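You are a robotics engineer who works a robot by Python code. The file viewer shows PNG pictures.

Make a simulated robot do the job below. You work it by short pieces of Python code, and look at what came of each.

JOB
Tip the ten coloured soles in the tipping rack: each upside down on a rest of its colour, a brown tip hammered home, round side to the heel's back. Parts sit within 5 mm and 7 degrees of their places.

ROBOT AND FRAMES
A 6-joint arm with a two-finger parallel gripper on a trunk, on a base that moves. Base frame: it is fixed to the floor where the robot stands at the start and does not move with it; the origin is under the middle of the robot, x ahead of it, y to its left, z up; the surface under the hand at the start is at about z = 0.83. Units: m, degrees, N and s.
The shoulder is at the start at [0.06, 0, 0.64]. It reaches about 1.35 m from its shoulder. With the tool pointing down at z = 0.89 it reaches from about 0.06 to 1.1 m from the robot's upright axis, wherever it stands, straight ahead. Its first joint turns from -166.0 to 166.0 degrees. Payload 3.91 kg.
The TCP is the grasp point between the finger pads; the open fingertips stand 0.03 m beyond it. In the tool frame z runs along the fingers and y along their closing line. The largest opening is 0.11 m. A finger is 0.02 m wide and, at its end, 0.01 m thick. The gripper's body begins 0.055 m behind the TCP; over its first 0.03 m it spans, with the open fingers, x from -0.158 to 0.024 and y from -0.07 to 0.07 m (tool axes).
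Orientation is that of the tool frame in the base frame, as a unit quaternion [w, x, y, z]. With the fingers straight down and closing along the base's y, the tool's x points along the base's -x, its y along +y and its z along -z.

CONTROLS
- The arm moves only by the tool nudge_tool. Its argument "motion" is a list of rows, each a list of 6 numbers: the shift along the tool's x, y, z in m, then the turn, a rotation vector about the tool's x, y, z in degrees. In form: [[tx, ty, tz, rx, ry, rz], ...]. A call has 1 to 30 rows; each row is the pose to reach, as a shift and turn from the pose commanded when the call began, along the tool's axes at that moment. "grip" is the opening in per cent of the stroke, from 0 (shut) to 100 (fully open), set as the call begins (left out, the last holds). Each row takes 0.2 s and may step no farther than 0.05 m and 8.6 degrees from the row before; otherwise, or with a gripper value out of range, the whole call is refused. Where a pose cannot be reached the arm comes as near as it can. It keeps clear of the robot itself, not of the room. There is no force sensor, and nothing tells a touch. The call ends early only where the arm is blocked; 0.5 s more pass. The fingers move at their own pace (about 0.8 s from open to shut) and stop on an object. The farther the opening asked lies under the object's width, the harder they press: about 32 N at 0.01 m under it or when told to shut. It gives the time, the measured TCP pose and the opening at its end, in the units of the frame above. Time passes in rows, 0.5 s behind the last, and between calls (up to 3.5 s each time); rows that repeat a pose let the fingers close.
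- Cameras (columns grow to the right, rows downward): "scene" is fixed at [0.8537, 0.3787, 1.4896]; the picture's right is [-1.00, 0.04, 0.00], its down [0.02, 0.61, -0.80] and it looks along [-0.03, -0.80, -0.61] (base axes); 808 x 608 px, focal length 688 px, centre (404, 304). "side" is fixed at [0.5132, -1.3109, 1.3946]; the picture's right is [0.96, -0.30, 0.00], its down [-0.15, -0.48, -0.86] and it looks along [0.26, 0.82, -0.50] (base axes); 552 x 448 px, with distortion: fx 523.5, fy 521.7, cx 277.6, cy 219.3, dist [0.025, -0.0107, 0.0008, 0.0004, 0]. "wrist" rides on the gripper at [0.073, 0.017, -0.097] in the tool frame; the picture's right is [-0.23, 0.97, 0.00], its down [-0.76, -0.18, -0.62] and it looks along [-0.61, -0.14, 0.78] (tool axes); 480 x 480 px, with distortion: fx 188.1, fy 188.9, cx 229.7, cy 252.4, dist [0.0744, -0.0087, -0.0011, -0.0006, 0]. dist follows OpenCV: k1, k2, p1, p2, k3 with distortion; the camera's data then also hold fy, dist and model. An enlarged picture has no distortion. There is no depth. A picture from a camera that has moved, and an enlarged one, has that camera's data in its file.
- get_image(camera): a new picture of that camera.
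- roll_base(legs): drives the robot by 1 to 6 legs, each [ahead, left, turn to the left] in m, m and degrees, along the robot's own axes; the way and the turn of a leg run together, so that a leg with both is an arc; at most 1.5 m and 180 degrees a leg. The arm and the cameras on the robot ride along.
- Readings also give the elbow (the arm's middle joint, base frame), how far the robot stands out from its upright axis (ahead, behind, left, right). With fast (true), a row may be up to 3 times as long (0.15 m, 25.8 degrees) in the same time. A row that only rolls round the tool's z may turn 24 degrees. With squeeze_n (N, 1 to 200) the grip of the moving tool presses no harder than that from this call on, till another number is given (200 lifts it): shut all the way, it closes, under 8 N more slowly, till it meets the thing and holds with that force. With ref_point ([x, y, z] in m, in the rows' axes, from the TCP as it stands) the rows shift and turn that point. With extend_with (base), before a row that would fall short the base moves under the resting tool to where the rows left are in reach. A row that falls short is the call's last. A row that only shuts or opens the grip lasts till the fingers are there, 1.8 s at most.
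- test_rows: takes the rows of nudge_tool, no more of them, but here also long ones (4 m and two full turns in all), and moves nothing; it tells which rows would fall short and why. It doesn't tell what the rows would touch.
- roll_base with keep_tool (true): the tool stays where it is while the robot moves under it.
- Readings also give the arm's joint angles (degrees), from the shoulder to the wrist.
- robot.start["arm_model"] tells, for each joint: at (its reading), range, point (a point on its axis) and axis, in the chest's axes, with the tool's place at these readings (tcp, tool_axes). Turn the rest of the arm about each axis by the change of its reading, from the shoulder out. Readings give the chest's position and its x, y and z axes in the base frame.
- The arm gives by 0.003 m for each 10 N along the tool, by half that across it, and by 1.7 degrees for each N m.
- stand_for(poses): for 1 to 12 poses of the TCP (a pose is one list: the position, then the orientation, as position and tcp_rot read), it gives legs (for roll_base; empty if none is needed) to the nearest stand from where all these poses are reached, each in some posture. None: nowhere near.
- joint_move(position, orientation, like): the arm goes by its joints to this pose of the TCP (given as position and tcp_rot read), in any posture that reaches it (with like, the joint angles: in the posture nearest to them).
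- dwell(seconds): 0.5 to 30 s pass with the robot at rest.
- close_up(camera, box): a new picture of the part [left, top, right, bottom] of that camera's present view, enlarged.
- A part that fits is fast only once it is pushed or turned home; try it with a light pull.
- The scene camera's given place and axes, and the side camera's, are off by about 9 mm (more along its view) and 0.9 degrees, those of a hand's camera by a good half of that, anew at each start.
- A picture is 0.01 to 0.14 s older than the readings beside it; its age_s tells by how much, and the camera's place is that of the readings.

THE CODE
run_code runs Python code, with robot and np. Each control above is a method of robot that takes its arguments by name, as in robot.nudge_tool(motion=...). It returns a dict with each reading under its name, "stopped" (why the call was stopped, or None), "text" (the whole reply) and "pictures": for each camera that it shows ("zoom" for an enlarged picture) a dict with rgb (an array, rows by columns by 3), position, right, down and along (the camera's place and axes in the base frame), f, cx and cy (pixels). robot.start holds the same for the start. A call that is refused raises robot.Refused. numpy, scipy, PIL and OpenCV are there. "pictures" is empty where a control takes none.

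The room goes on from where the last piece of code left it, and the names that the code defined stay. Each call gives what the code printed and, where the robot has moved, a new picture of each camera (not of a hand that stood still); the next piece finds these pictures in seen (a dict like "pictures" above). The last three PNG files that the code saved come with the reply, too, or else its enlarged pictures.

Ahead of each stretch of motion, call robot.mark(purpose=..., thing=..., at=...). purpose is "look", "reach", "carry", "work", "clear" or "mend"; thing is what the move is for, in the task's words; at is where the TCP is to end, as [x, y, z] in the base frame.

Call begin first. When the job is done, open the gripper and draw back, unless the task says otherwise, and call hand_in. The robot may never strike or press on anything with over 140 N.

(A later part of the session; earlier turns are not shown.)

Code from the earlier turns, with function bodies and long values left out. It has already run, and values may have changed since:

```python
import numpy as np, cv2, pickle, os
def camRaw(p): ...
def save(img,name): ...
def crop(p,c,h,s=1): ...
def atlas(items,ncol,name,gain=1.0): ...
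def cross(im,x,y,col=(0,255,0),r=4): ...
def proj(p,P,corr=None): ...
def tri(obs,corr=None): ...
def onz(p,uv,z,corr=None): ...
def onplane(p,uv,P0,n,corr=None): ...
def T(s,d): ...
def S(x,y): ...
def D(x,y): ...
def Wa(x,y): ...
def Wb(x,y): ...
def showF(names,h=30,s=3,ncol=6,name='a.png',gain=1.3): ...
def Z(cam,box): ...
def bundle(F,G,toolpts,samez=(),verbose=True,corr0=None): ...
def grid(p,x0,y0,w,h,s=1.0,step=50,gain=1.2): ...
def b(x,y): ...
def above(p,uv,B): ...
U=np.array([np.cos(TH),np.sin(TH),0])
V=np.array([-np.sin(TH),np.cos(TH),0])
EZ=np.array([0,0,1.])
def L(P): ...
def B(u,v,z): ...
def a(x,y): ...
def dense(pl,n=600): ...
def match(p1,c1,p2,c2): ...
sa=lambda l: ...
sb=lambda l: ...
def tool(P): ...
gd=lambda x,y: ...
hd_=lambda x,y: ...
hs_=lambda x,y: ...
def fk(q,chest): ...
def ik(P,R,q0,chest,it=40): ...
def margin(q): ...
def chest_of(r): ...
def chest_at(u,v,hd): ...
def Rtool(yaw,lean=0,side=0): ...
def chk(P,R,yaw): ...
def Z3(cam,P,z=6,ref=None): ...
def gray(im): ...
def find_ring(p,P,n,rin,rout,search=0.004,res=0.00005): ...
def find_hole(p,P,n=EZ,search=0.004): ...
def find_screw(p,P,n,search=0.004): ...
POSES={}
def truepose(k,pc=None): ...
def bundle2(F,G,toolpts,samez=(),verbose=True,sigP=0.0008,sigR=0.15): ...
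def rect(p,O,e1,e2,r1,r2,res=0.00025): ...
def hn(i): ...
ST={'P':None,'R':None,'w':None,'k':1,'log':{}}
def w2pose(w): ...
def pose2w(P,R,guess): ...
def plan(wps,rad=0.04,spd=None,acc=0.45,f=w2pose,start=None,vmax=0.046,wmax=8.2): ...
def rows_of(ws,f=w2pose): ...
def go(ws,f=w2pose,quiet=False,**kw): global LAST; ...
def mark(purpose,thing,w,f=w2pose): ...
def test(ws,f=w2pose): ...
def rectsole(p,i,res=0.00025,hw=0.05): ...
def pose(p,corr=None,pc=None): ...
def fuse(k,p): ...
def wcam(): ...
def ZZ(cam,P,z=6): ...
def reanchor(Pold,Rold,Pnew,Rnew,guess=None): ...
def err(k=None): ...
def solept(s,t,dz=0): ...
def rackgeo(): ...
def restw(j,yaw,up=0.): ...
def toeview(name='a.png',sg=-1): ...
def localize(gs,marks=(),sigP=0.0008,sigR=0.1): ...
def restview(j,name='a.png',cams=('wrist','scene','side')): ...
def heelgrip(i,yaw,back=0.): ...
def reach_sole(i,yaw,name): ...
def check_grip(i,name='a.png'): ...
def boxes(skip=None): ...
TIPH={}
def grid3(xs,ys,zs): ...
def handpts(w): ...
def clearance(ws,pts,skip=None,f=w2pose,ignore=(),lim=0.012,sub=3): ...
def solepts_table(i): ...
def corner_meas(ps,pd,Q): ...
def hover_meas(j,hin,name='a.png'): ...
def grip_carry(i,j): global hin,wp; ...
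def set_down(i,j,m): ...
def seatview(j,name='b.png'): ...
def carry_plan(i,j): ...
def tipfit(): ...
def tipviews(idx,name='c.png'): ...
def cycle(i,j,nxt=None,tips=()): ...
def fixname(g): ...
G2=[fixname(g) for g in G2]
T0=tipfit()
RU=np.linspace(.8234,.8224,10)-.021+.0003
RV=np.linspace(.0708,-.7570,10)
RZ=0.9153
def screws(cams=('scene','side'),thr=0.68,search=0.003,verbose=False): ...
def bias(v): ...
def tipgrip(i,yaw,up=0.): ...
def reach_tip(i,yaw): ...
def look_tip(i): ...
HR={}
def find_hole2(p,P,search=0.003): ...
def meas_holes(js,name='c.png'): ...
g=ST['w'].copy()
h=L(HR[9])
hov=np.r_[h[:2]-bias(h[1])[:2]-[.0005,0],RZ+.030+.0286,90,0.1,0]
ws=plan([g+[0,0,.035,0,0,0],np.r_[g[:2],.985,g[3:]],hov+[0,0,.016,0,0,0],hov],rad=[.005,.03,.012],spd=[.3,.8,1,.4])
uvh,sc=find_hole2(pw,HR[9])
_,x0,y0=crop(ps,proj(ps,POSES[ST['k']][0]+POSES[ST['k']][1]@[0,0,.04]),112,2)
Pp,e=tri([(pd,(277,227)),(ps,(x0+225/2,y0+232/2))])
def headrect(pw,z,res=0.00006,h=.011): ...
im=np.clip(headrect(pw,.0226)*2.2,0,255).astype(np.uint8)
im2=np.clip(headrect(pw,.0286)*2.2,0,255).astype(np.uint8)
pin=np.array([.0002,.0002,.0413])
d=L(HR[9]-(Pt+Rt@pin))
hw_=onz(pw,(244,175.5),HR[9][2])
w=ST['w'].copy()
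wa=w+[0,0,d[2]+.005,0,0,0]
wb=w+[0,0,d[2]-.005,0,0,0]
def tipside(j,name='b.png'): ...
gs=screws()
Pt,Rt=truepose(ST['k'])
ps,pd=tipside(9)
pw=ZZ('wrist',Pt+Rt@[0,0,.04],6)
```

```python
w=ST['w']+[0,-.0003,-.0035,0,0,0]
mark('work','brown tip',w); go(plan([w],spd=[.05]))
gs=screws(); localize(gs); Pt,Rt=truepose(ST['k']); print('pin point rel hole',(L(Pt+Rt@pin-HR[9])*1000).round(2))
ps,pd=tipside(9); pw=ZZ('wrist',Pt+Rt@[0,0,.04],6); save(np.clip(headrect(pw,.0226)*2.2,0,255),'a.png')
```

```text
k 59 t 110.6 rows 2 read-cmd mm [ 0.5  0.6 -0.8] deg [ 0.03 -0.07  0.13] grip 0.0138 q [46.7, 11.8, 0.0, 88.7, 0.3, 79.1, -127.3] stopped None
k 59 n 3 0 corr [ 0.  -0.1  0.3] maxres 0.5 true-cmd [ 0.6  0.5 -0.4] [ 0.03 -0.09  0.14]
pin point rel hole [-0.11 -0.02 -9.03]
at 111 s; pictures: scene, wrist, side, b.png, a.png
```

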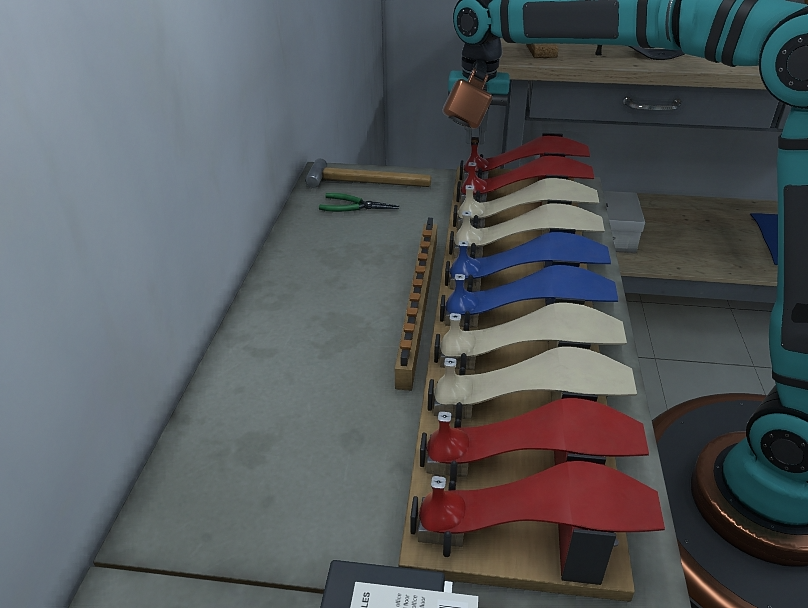

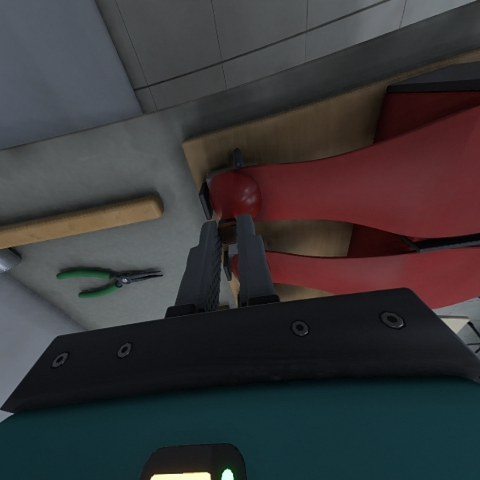

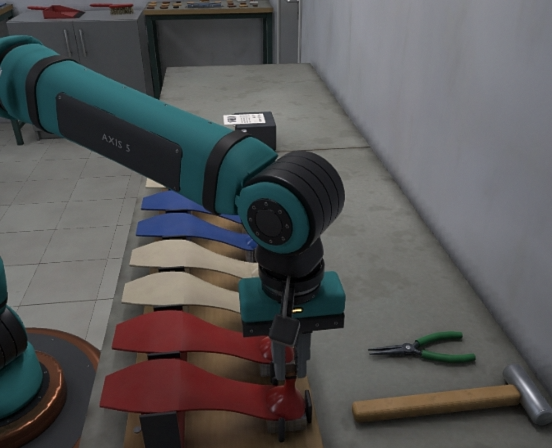

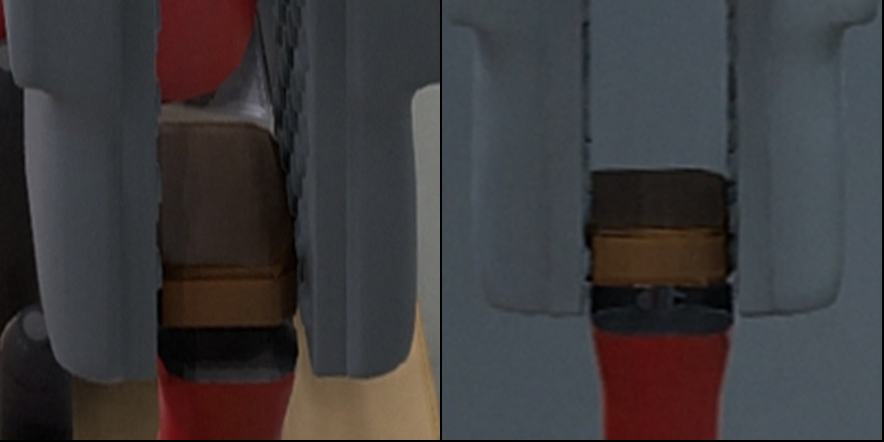

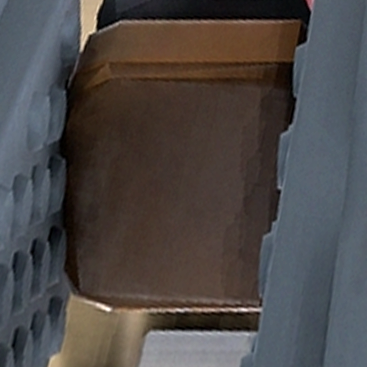

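```python
mark('clear','brown tip',ST['w']); go([ST['w']],grip=28)
ps,pd=tipside(9); Pt,Rt=truepose(ST['k']); pw=ZZ('wrist',Pt+Rt@[0,0,.03],6); save(np.clip(headrect(pw,.0226)*2.2,0,255),'a.png')
```

```text
k 60 t 111.1 rows 1 read-cmd mm [ 0.5  0.7 -0.4] deg [ 0.19 -0.06  0.13] grip 0.0309 q [46.7, 11.8, 0.0, 88.7, 0.3, 79.3, -127.3] stopped None
at 111 s; pictures: scene, wrist, side, b.png, a.png
```

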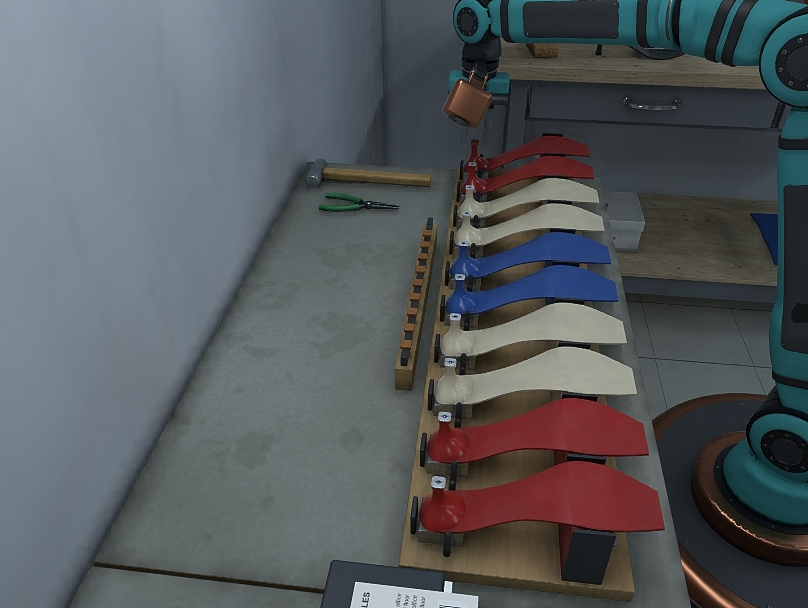

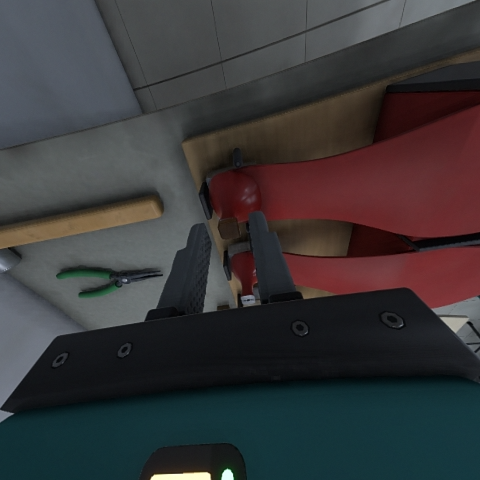

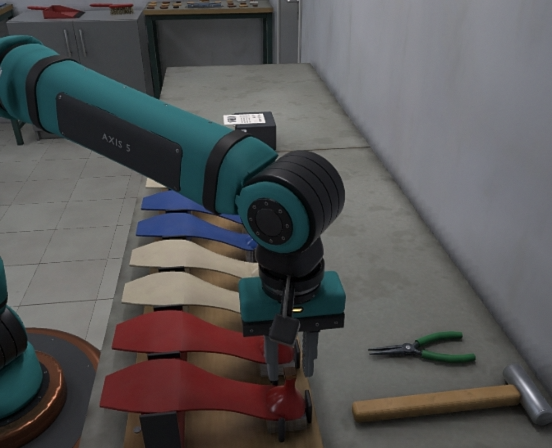

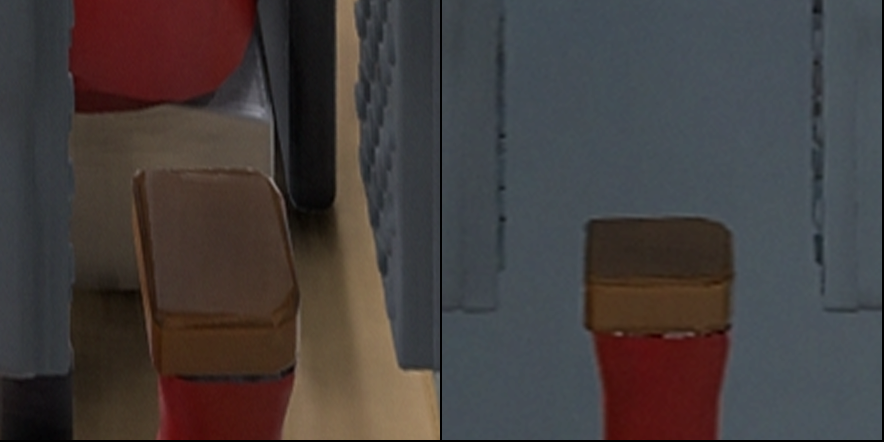

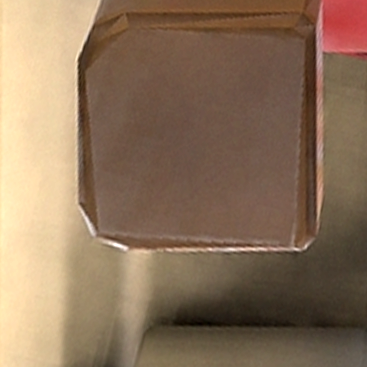

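```python
T0=[P+[0,0,.0006] for P in T0]; TD=0.025; TIPH[9]=.0056
EB=[np.array([.0005,.0004,-.0004])]
def tipgrip(i,yaw,up=0.): return np.r_[L(T0[i])+[0,0,TD+up]-EB[0],yaw,0.05,0]
def loc(marks=()):
    gs=screws(); G2.extend(gs); e,er=localize(gs,marks); EB[0]=0.5*EB[0]+0.5*e; return e,er
def reach_tip(i,yaw):
    g=ST['w']; t=tipgrip(i,yaw)
    ws=plan([np.r_[g[:2],.976,g[3:]],np.r_[t[:2],.972,t[3:]],t+[0,0,.011,0,0,0]],rad=[0.015,0.028],spd=[.6,1,0.55])
    c=clearance(ws,handpts(.031),lim=.006); print(len(ws),c); assert all(v[0]>.002 for v in c.values())
    mark('reach','brown tip',t); go(ws,grip=28,quiet=True)
    pw=ZZ('wrist',T0[i],6); loc()
    im=np.clip(rect(pw,T0[i],U,-V,(-.013,.013),(-.013,.013),0.0001)*1.6,0,255).astype(np.uint8); cross(im,130,130); cv2.putText(im,'tip %d'%i,(4,16),0,.5,(255,255,0),1)
    return im
def take_tip(i,j,yaw2):
    Pt,Rt=truepose(ST['k']); w=ST['w'].copy(); w[:3]+=L(T0[i]-(Pt+Rt@[0,0,TD]))
    go(plan([w],spd=[.2]),quiet=True); r=go([w],grip=0,quiet=True); print('grip',r['grip_width']); assert .0125<r['grip_width']<.0155
    h=L(HR[j]); hov=np.r_[h+[0,0,.0303+.023]-EB[0],yaw2,.05,0]
    ws=plan([w+[0,0,.026,0,0,0],np.r_[w[:2],.988,w[3:]],np.r_[hov[:2],.988,hov[3:]],hov],rad=[.004,.032,.012],spd=[.3,.8,1,.4])
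    pts=handpts(.014); pts['pin']=np.array([[0,0,.045]]); c=clearance(ws,pts,ignore=[('pin','strip'),('finger','strip')],lim=.006); print(len(ws),c); assert all(v[0]>.003 for v in c.values())
    mark('carry','brown tip',hov-[0,0,.023,0,0,0]); go(ws,quiet=True)
    return hover_tip(j)
def hover_tip(j):
    Pt,Rt=truepose(ST['k']); pw=ZZ('wrist',Pt+Rt@[0,0,.04],6); gs=screws(); G2.extend(gs); localize(gs)
    uv,sc=find_hole2(pw,HR[j],0.0015); uv0=proj(pw,HR[j]); print('hole seen',(uv-uv0).round(1),round(sc,2))
    e,er=localize(gs,[(pw,uv,HR[j])] if sc>.62 else []); EB[0]=0.5*EB[0]+0.5*e
    Pt,Rt=truepose(ST['k']); im=np.clip(pw['rgb']*1.7,0,255).astype(np.uint8); cross(im,*proj(pw,HR[j]))
    for sx in(-1,1):
        for sy in(-1,1): cross(im,*proj(pw,Pt+Rt@[sx*.0072,sy*.0072,TD]),col=(255,255,0))
    cross(im,*proj(pw,Pt+Rt@[0,0,.0445]),col=(255,0,0))
    print('pin rel hole',(L(Pt+Rt@[0,0,.0445]-HR[j])*1000).round(2))
    return crop({'rgb':im},proj(pw,Pt+Rt@[0,0,.035]),130,1)[0],pw
meas_holes([5,4,3,2,1,0])
im=reach_tip(8,90); save(im,'a.png')
```

```text
5 1 [0.27 0.27 0.  ] 0
4 1 [ 0.14 -0.32  0.  ] 0
3 1 [0.4  0.76 0.  ] 0
2 1 [ 0.23 -0.52  0.  ] 0
1 1 [-0.11 -0.71  0.  ] 0
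0 2 [-1.25 -0.42  0.46] 0.07
11 {('finger', 'rheel9'): (0.0035, 0.3)}
k 61 n 5 0 corr [ 0.3 -0.5  0.3] maxres 0.2 true-cmd [ 0.1  0.1 -0.4] [-0.28  0.05 -0.07]
at 114 s; pictures: scene, wrist, side, c.png, a.png
```

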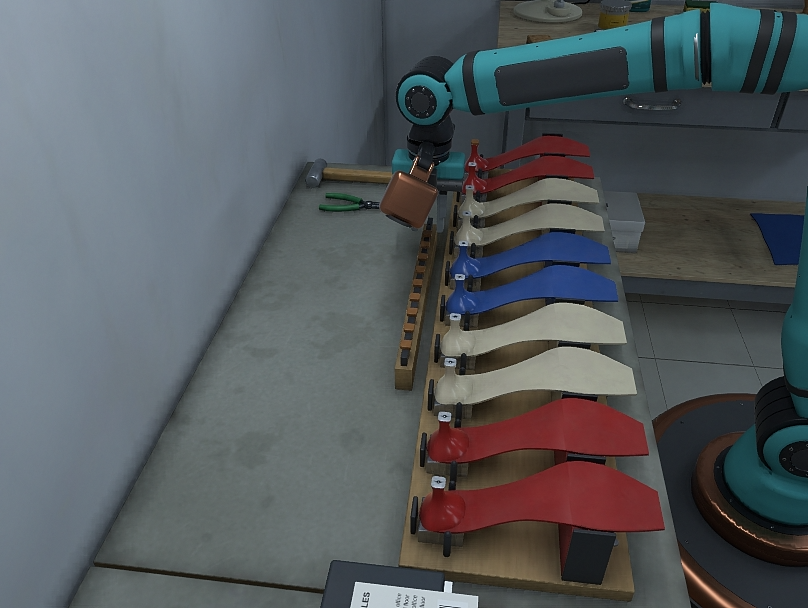

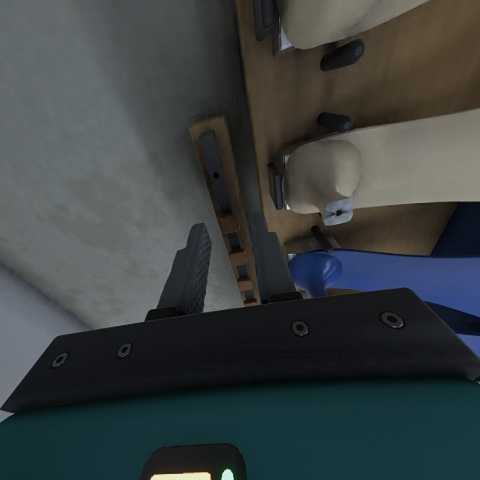

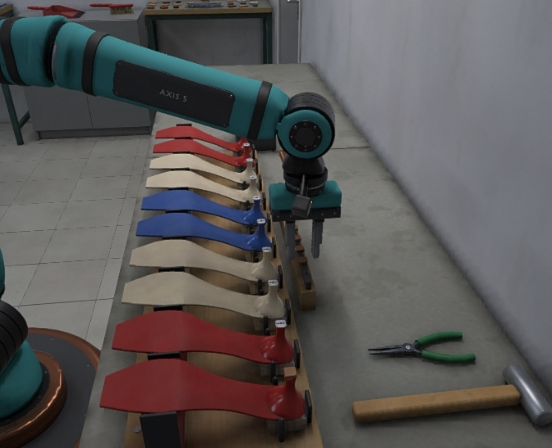

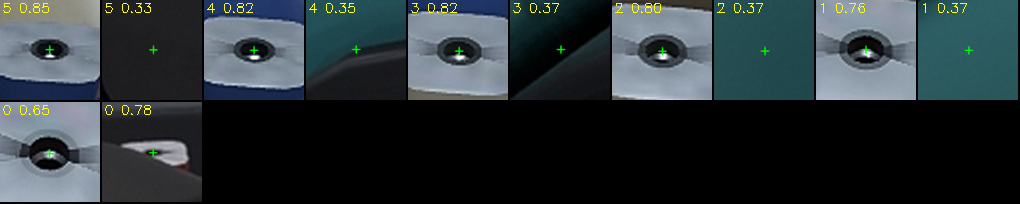

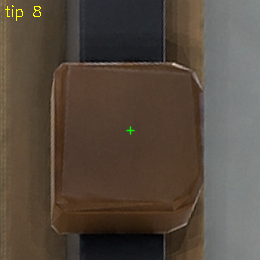

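```python
RZ=0.91565; meas_holes([5,4,3,2,1])
T0=[P+B(0,-.0003,0) for P in T0]
im,pw=take_tip(8,8,90); save(cv2.resize(im,None,fx=2,fy=2),'a.png')
Pt,Rt=truepose(ST['k']); pd=ZZ('side',Pt+Rt@[0,0,.04],6); ps=ZZ('scene',Pt+Rt@[0,0,.04],6); it=[]
for p in(pd,ps):
    im=np.clip(rect(p,Pt,U,-EZ,(-.02,.02),(.01,.06),.0001)*1.6,0,255).astype(np.uint8); cross(im,200,150); cross(im,200,345); it.append(im)
atlas(it,2,'b.png')
```

```text
5 2 [ 0.24  0.69 -0.09] 0.01
4 2 [ 0.04  0.12 -0.05] 0.04
3 2 [ 0.36  1.03 -0.14] 0.03
2 2 [ 0.13 -0.22 -0.09] 0.09
1 2 [-0.17 -0.44 -0.07] 0.05
grip 0.0139
10 {}
k 64 n 3 0 corr [ 0.3 -0.2 -0.2] maxres 0.1 true-cmd [ 0.4  0.7 -0.1] [-0.04  0.16 -0.01]
hole seen [0.6 1. ] 0.59
k 64 n 3 0 corr [ 0.3 -0.2 -0.2] maxres 0.1 true-cmd [ 0.4  0.7 -0.1] [-0.04  0.16 -0.01]
pin rel hole [0.04 0.43 9.17]
at 118 s; pictures: scene, wrist, side, c.png, a.png, b.png
```

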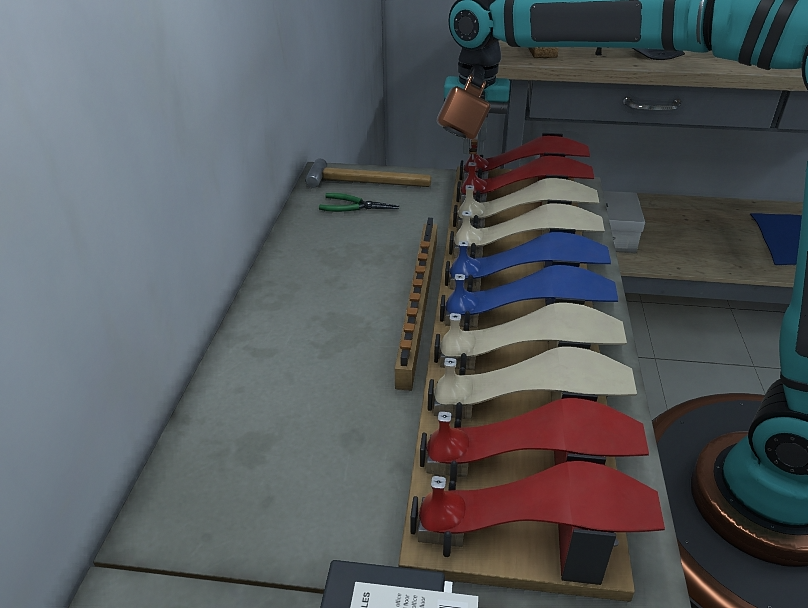

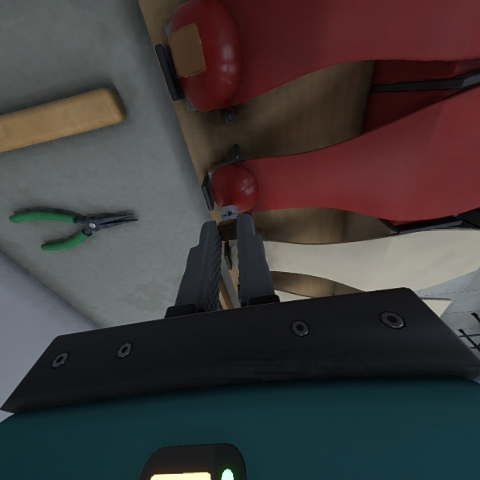

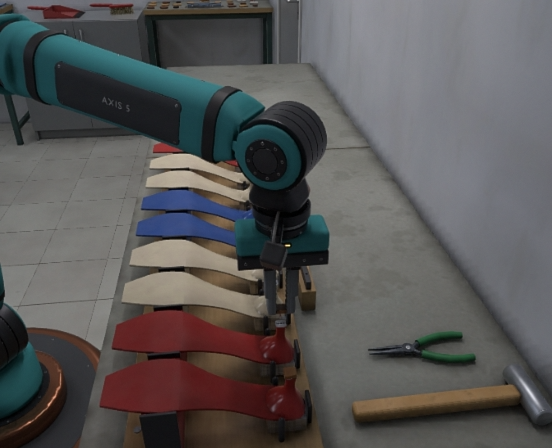

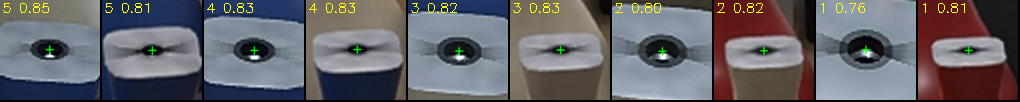

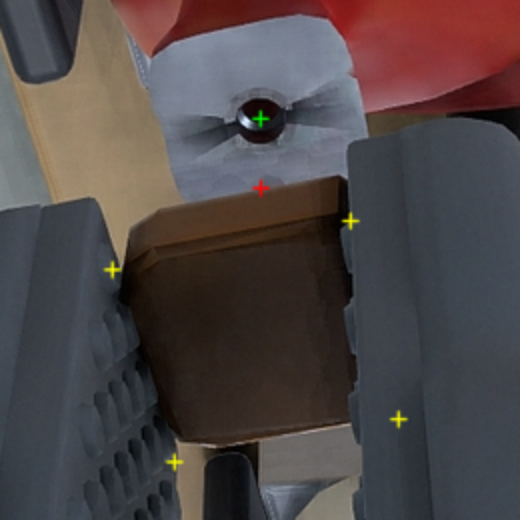

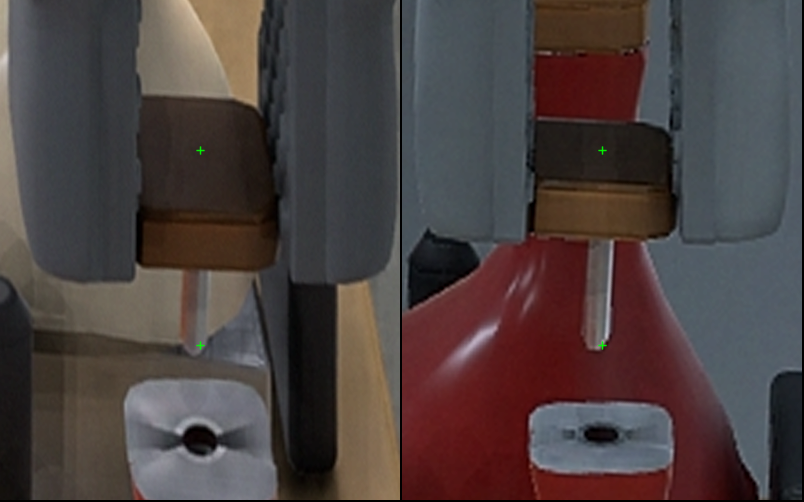

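```python
def insert_tip(j,off=(-.0004,0)):
    Pt,Rt=truepose(ST['k']); e,er=err(); w=ST['w'].copy(); w[3]-=er[2]*.5
    d=L(HR[j]-(Pt+Rt@[0,0,.0445])); w[:2]+=d[:2]-np.array(off)
    zend=L(HR[j]-(Pt+Rt@[0,0,.0305]))[2]+.0003
    wa=w+[0,0,d[2]+.003,0,0,0]; wb=w+[0,0,zend,0,0,0]
    mark('work','brown tip',wb); go(plan([wa,wb],spd=[.1,.085],rad=.001),quiet=True)
    mark('clear','brown tip',wb); go([wb],grip=28,quiet=True); TIPH[j]=.0056
    pw=ZZ('wrist',HR[j]+[0,0,.005],6)
    im=np.clip(rect(pw,HR[j]+[0,0,.0055],U,-V,(-.013,.013),(-.013,.013),0.0001)*1.7,0,255).astype(np.uint8); cross(im,130,130); cv2.putText(im,'heel %d'%j,(4,16),0,.5,(255,255,0),1)
    return im
def tipprof(j,cams=('scene','side'),res=0.0001):
    out=[]
    for c in cams:
        p=ZZ(c,HR[j],6); im=np.clip(rect(p,HR[j],U,-EZ,(-.013,.013),(-.015,.011),res)*1.7,0,255).astype(np.uint8); cv2.putText(im,'%s %d'%(c,j),(4,16),0,.5,(255,255,0),1); out.append(im)
    return out
a_=insert_tip(8,(-.0005,-.0002)); b_=reach_tip(7,90)
atlas([a_]+tipprof(8)+[b_],4,'a.png')
```

```text
9 {('finger', 'rheel8'): (0.0045, 0.3)}
k 67 n 5 0 corr [-0.1  0.1 -0.8] maxres 0.3 true-cmd [0.4 0.4 0.1] [-0.08  0.2  -0.02]
at 122 s; pictures: scene, wrist, side, a.png
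```

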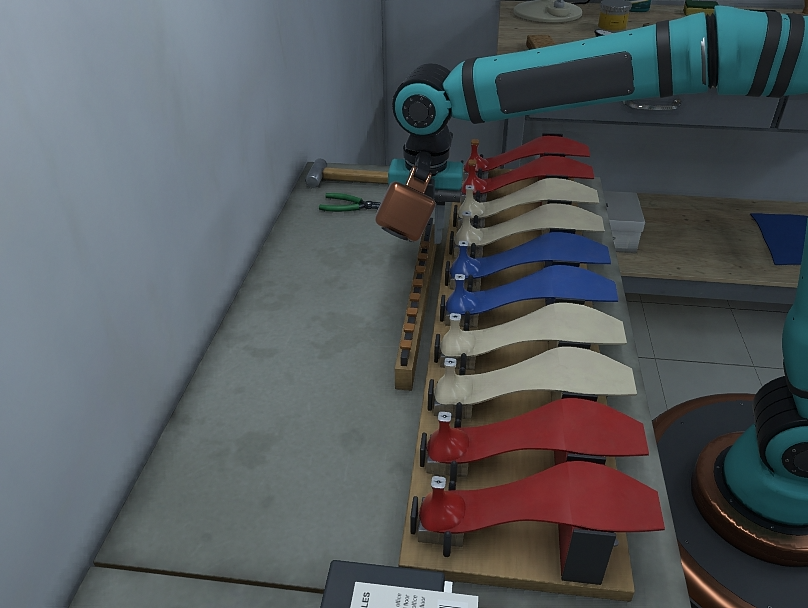

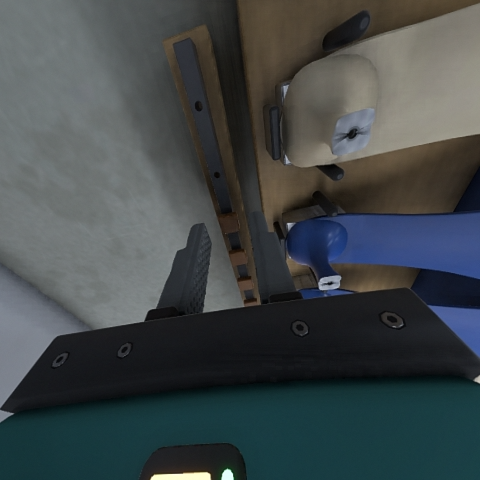

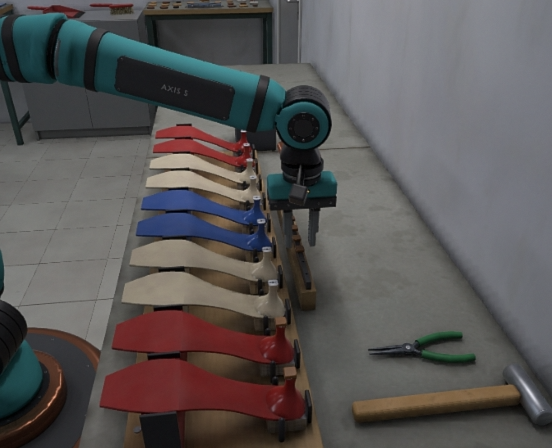

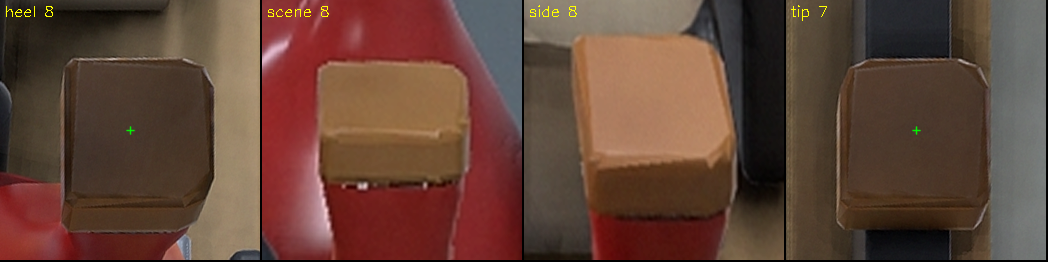

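```python
im,pw=take_tip(7,7,0); save(cv2.resize(im,None,fx=2,fy=2),'a.png')
```

```text
grip 0.0138
16 {}
k 70 n 2 0 corr [-0.  -0.1  0.1] maxres 0.2 true-cmd [-0.   1.   0.3] [0.1  0.37 0.05]
hole seen [ 3.6 -0.2] 0.66
k 70 n 2 1 corr [-0.1 -0.5 -0. ] maxres 0.2 true-cmd [-0.   0.5  0.1] [0.09 0.37 0.05]
pin rel hole [-0.64  0.14  8.97]
at 127 s; pictures: scene, wrist, side, a.png
```

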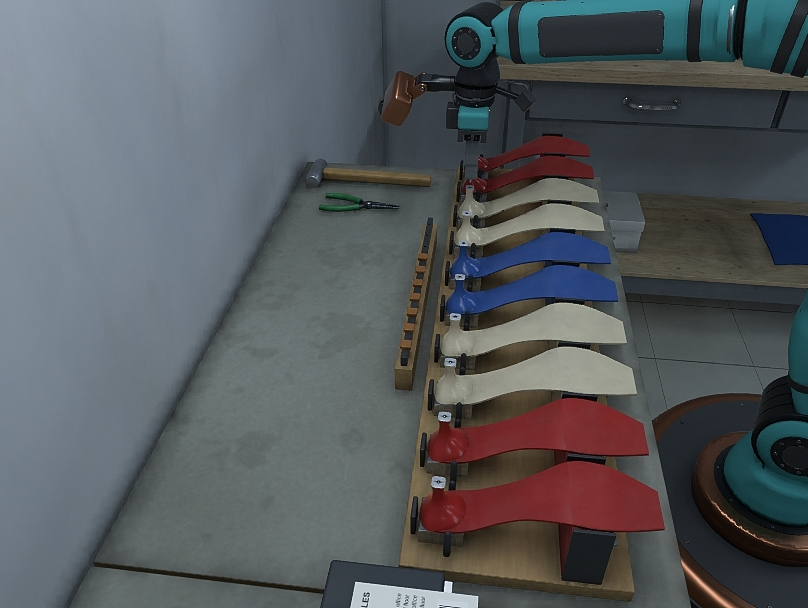

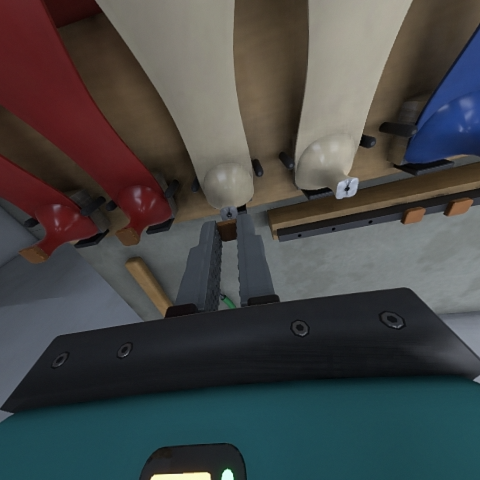

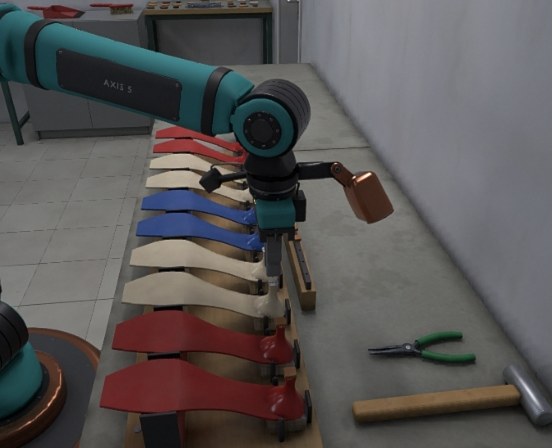

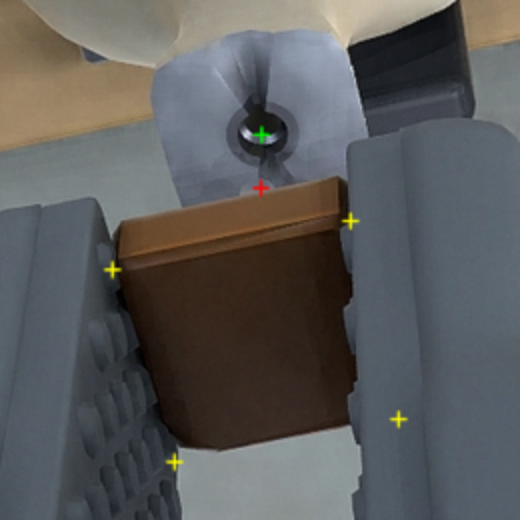

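```python
a_=insert_tip(7,(-.0001,-.0002)); b_=reach_tip(6,90)
atlas([a_]+tipprof(7)+[b_],4,'a.png')
```

```text
15 {('finger', 'rheel7'): (0.0051, 0.3)}
k 73 n 6 0 corr [-0.1 -0.2 -0.4] maxres 0.6 true-cmd [ 0.4  0.9 -0.3] [-0.15 -0.08 -0.16]
at 133 s; pictures: scene, wrist, side, a.png
```

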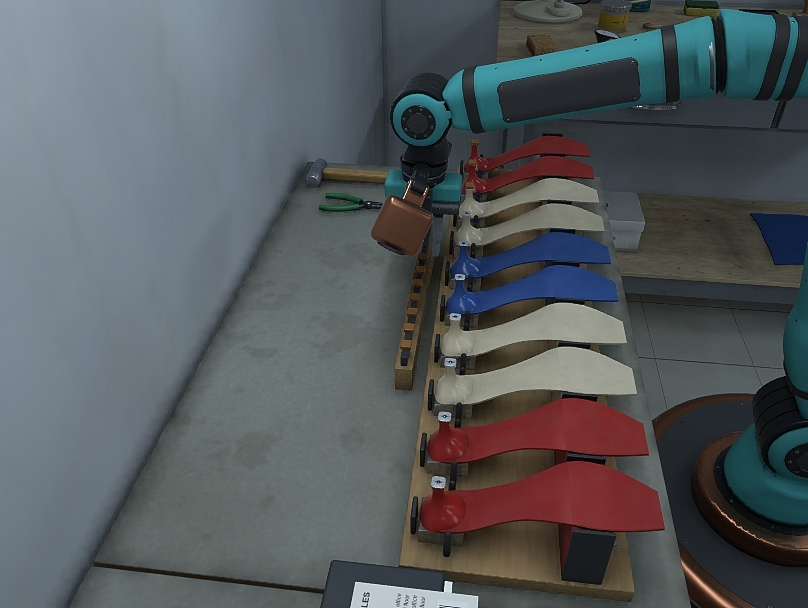

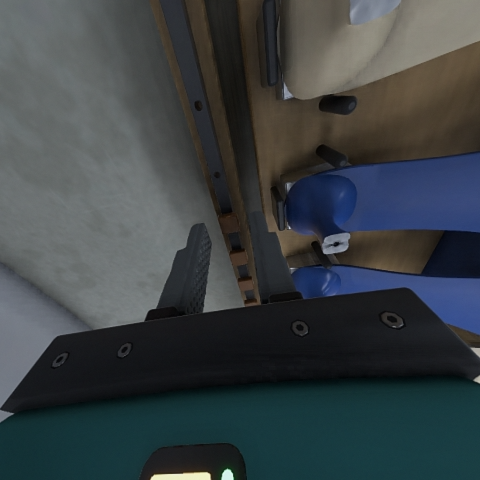

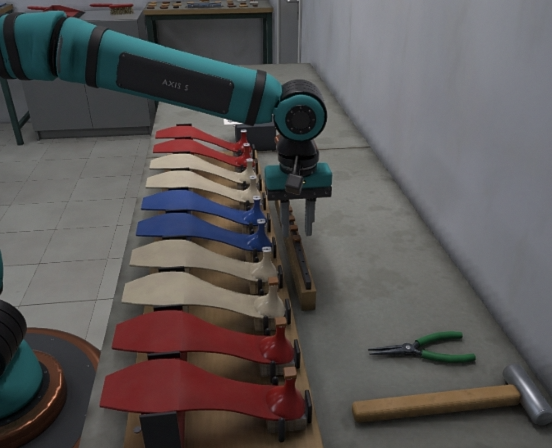

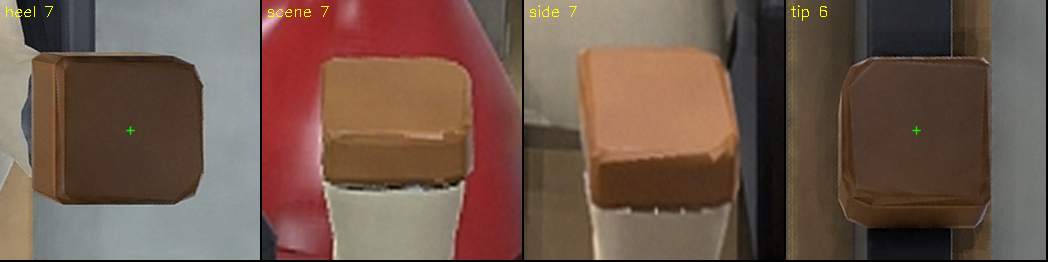

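```python
im,pw=take_tip(6,6,-90); save(cv2.resize(im,None,fx=2,fy=2),'a.png')
```

```text
grip 0.014
27 {}
k 76 n 4 0 corr [-0.   0.5 -0.1] maxres 0.5 true-cmd [ 0.1  0.2 -0.4] [0.12 0.15 0.1 ]
hole seen [-0.2 -1. ] 0.74
k 76 n 4 1 corr [-0.1  0.4 -0.1] maxres 0.5 true-cmd [ 0.1  0.2 -0.4] [0.1  0.15 0.1 ]
pin rel hole [-0.32 -0.44  8.54]
at 140 s; pictures: scene, wrist, side, a.png
```

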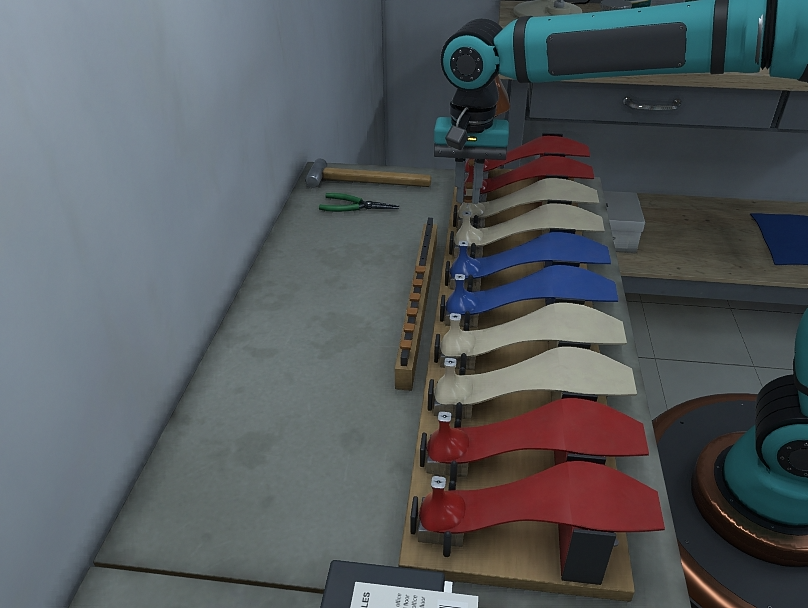

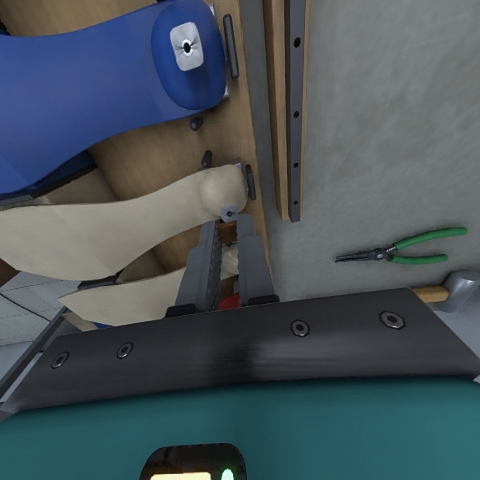

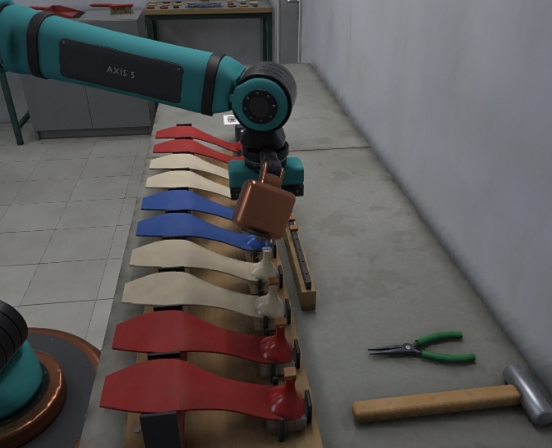

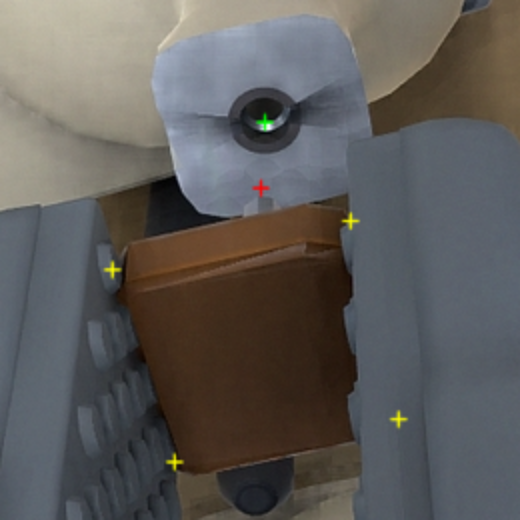

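```python
def pinviews(name='b.png'):
    Pt,Rt=truepose(ST['k']); pd=ZZ('side',Pt+Rt@[0,0,.04],6); ps=ZZ('scene',Pt+Rt@[0,0,.04],6); it=[]
    for p in(pd,ps):
        im=np.clip(rect(p,Pt,U,-EZ,(-.02,.02),(.01,.06),.0001)*1.6,0,255).astype(np.uint8); cross(im,200,150); cross(im,200,345); it.append(im)
    atlas(it,2,name); return pd,ps
pd,ps=pinviews()
```

```text
at 140 s; pictures: b.png
```

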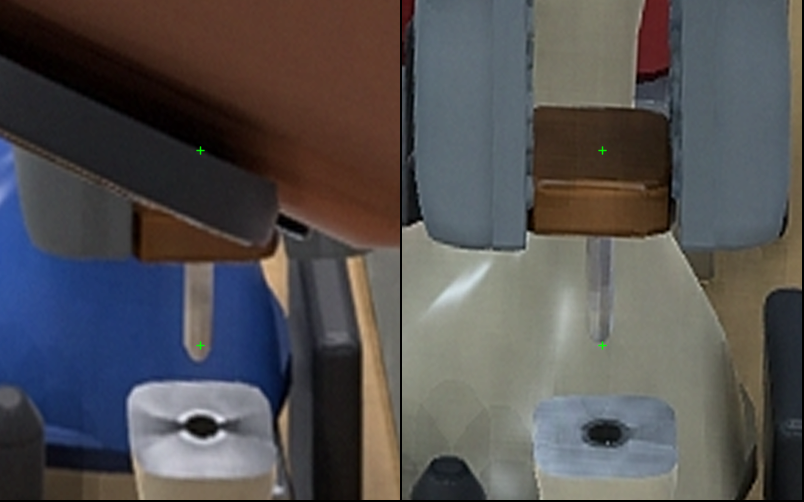

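```python
a_=insert_tip(6,(-.0001,-.0014)); b_=reach_tip(3,-90)
atlas([a_]+tipprof(6)+[b_],4,'a.png')
```

```text
9 {('finger', 'rheel6'): (0.005, 0.3)}
k 79 n 4 0 corr [-1.   0.2  0.2] maxres 0.2 true-cmd [-0.4  1.3 -0.4] [0.13 0.31 0.17]
at 145 s; pictures: scene, wrist, side, a.png
```

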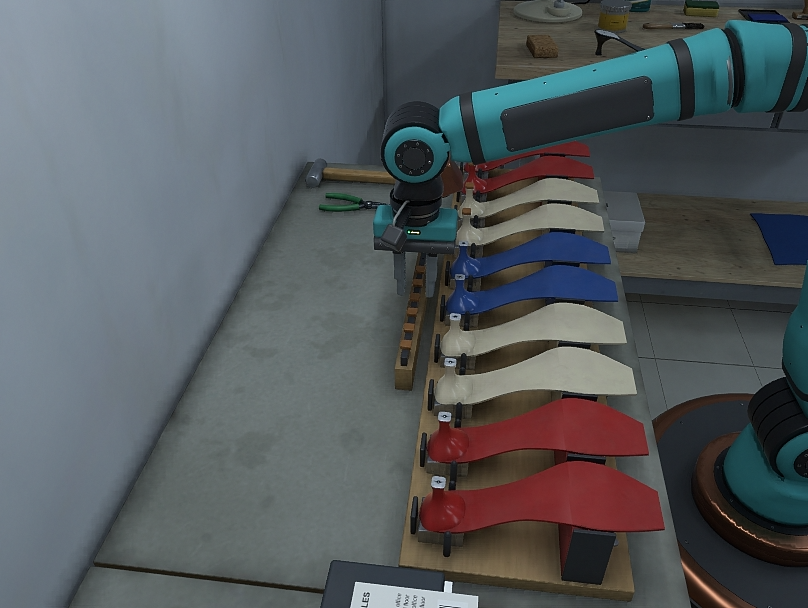

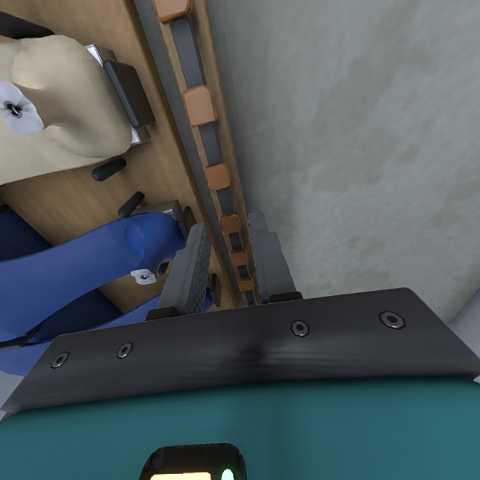

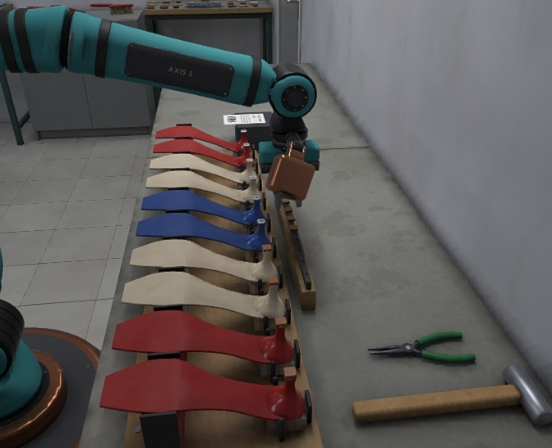

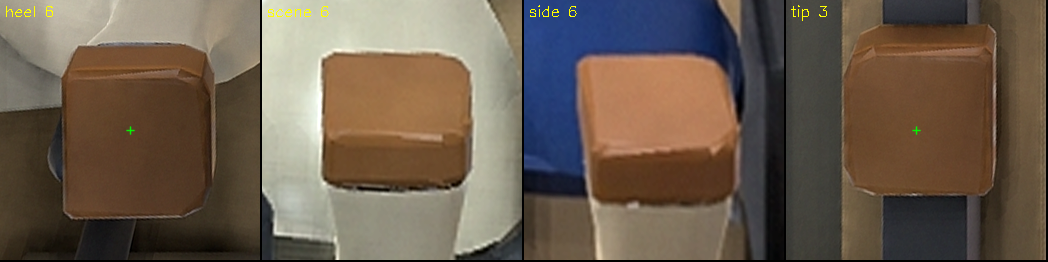

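```python
tipviews([0,1,2],'c.png')
def headoff(pw):
    """head's offset along the tool's x, from its far edge in the wrist view"""
    im=headrect(pw,TD+.0002,0.00005,.012).astype(np.float32); n=im.shape[0]; c=n//2
    col=im[:,c-50:c+10].mean(1); ref=col[c:c+60].mean(0); d=np.linalg.norm(col/col.sum(1,keepdims=True)-ref/ref.sum(),axis=1)*6+np.abs(np.log(col.sum(1)/ref.sum()))*0.5
    y0=c+90; y=y0+int(np.argmax(d[y0:]>0.6)); x=-(y-c)*0.00005+.0073
    v=np.clip(im*1.8,0,255).astype(np.uint8); cv2.line(v,(c-70,y),(c-50,y),(0,255,0),1); cross(v,c,c)
    return x,cv2.resize(v,(260,260),interpolation=cv2.INTER_AREA)
print('previous tip',headoff(pw)[0])
im,pw=take_tip(3,5,90); x,v=headoff(pw); print('head x',x); atlas([im,v],2,'a.png'); pd,ps=pinviews()
```

```text
previous tip -0.0011500000000000008
grip 0.0135
27 {}
k 82 n 6 0 corr [0.3 0.4 0. ] maxres 0.5 true-cmd [-0.6  1.1  0.3] [-0.02  0.15 -0.18]
hole seen [-0.   0.3] 0.64
k 82 n 6 1 corr [0.3 0.4 0. ] maxres 0.5 true-cmd [-0.6  1.   0.3] [-0.03  0.15 -0.18]
pin rel hole [-0.55  0.16  9.47]
head x 0.0015999999999999999
at 152 s; pictures: scene, wrist, side, c.png, a.png, b.png
```

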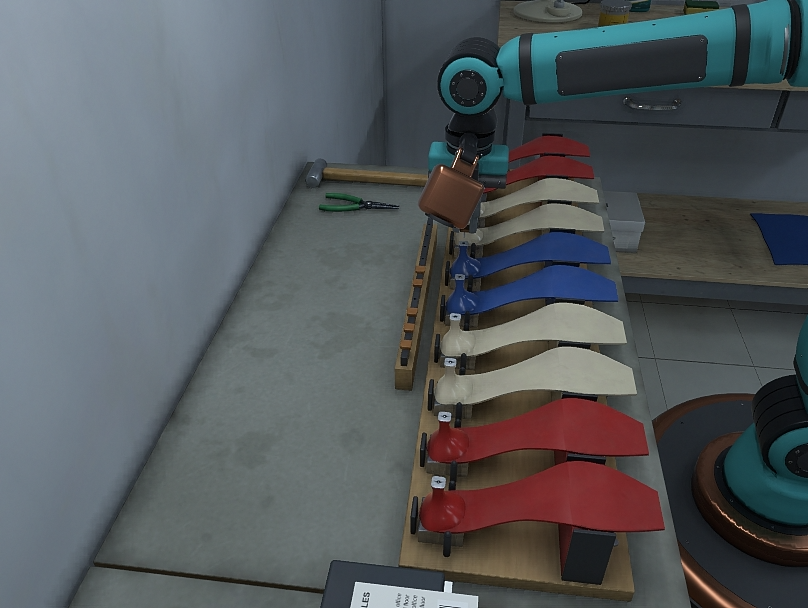

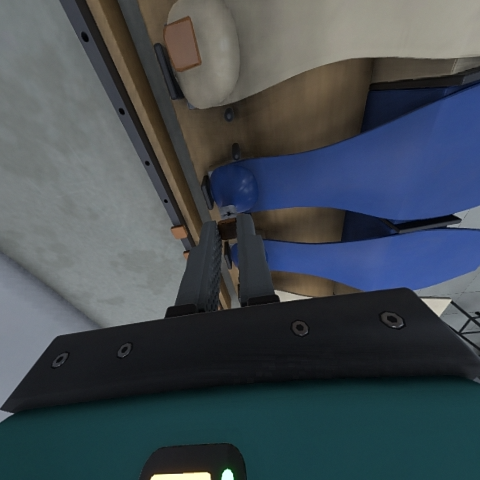

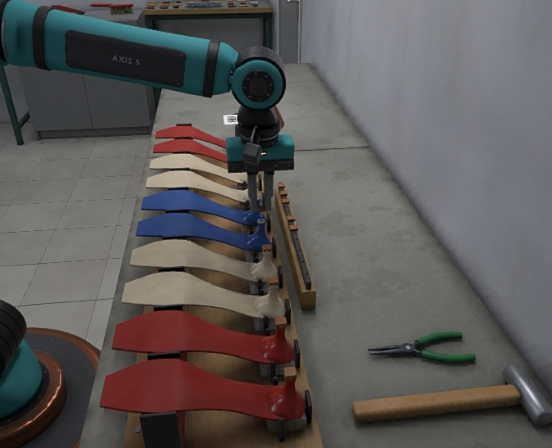

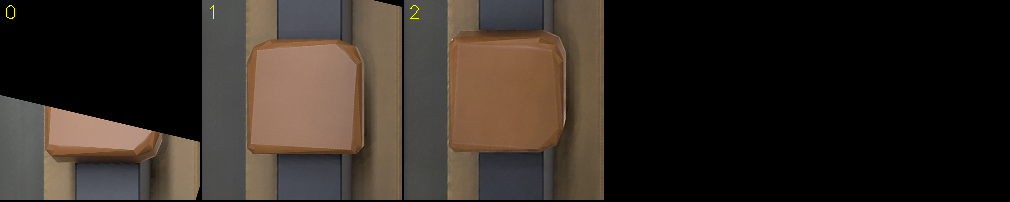

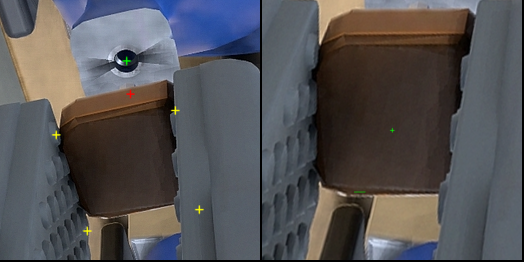

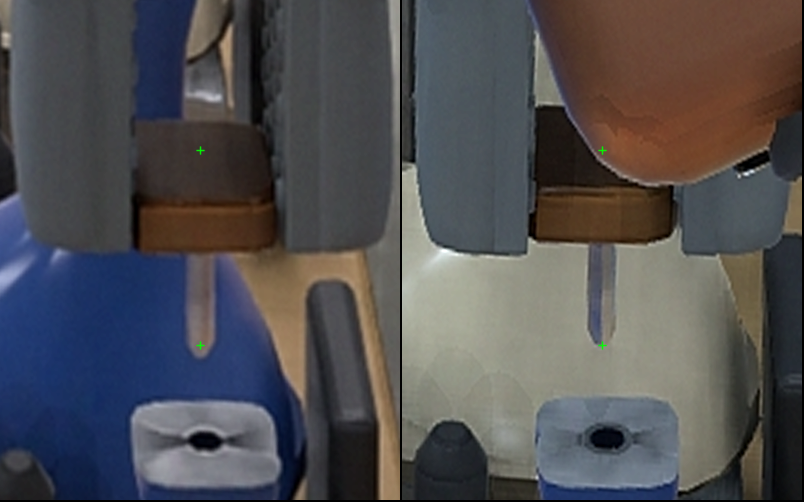

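```python
a_=insert_tip(5,(0,-.0011)); b_=reach_tip(5,90)
atlas([a_]+tipprof(5)+[b_],4,'a.png')
```

```text
6 {('finger', 'rheel5'): (0.0054, 0.3)}
k 85 n 6 0 corr [ 0.6 -0.4 -0.4] maxres 0.5 true-cmd [-0.1  0.4  0.2] [0.08 0.24 0.16]
at 156 s; pictures: scene, wrist, side, a.png
```

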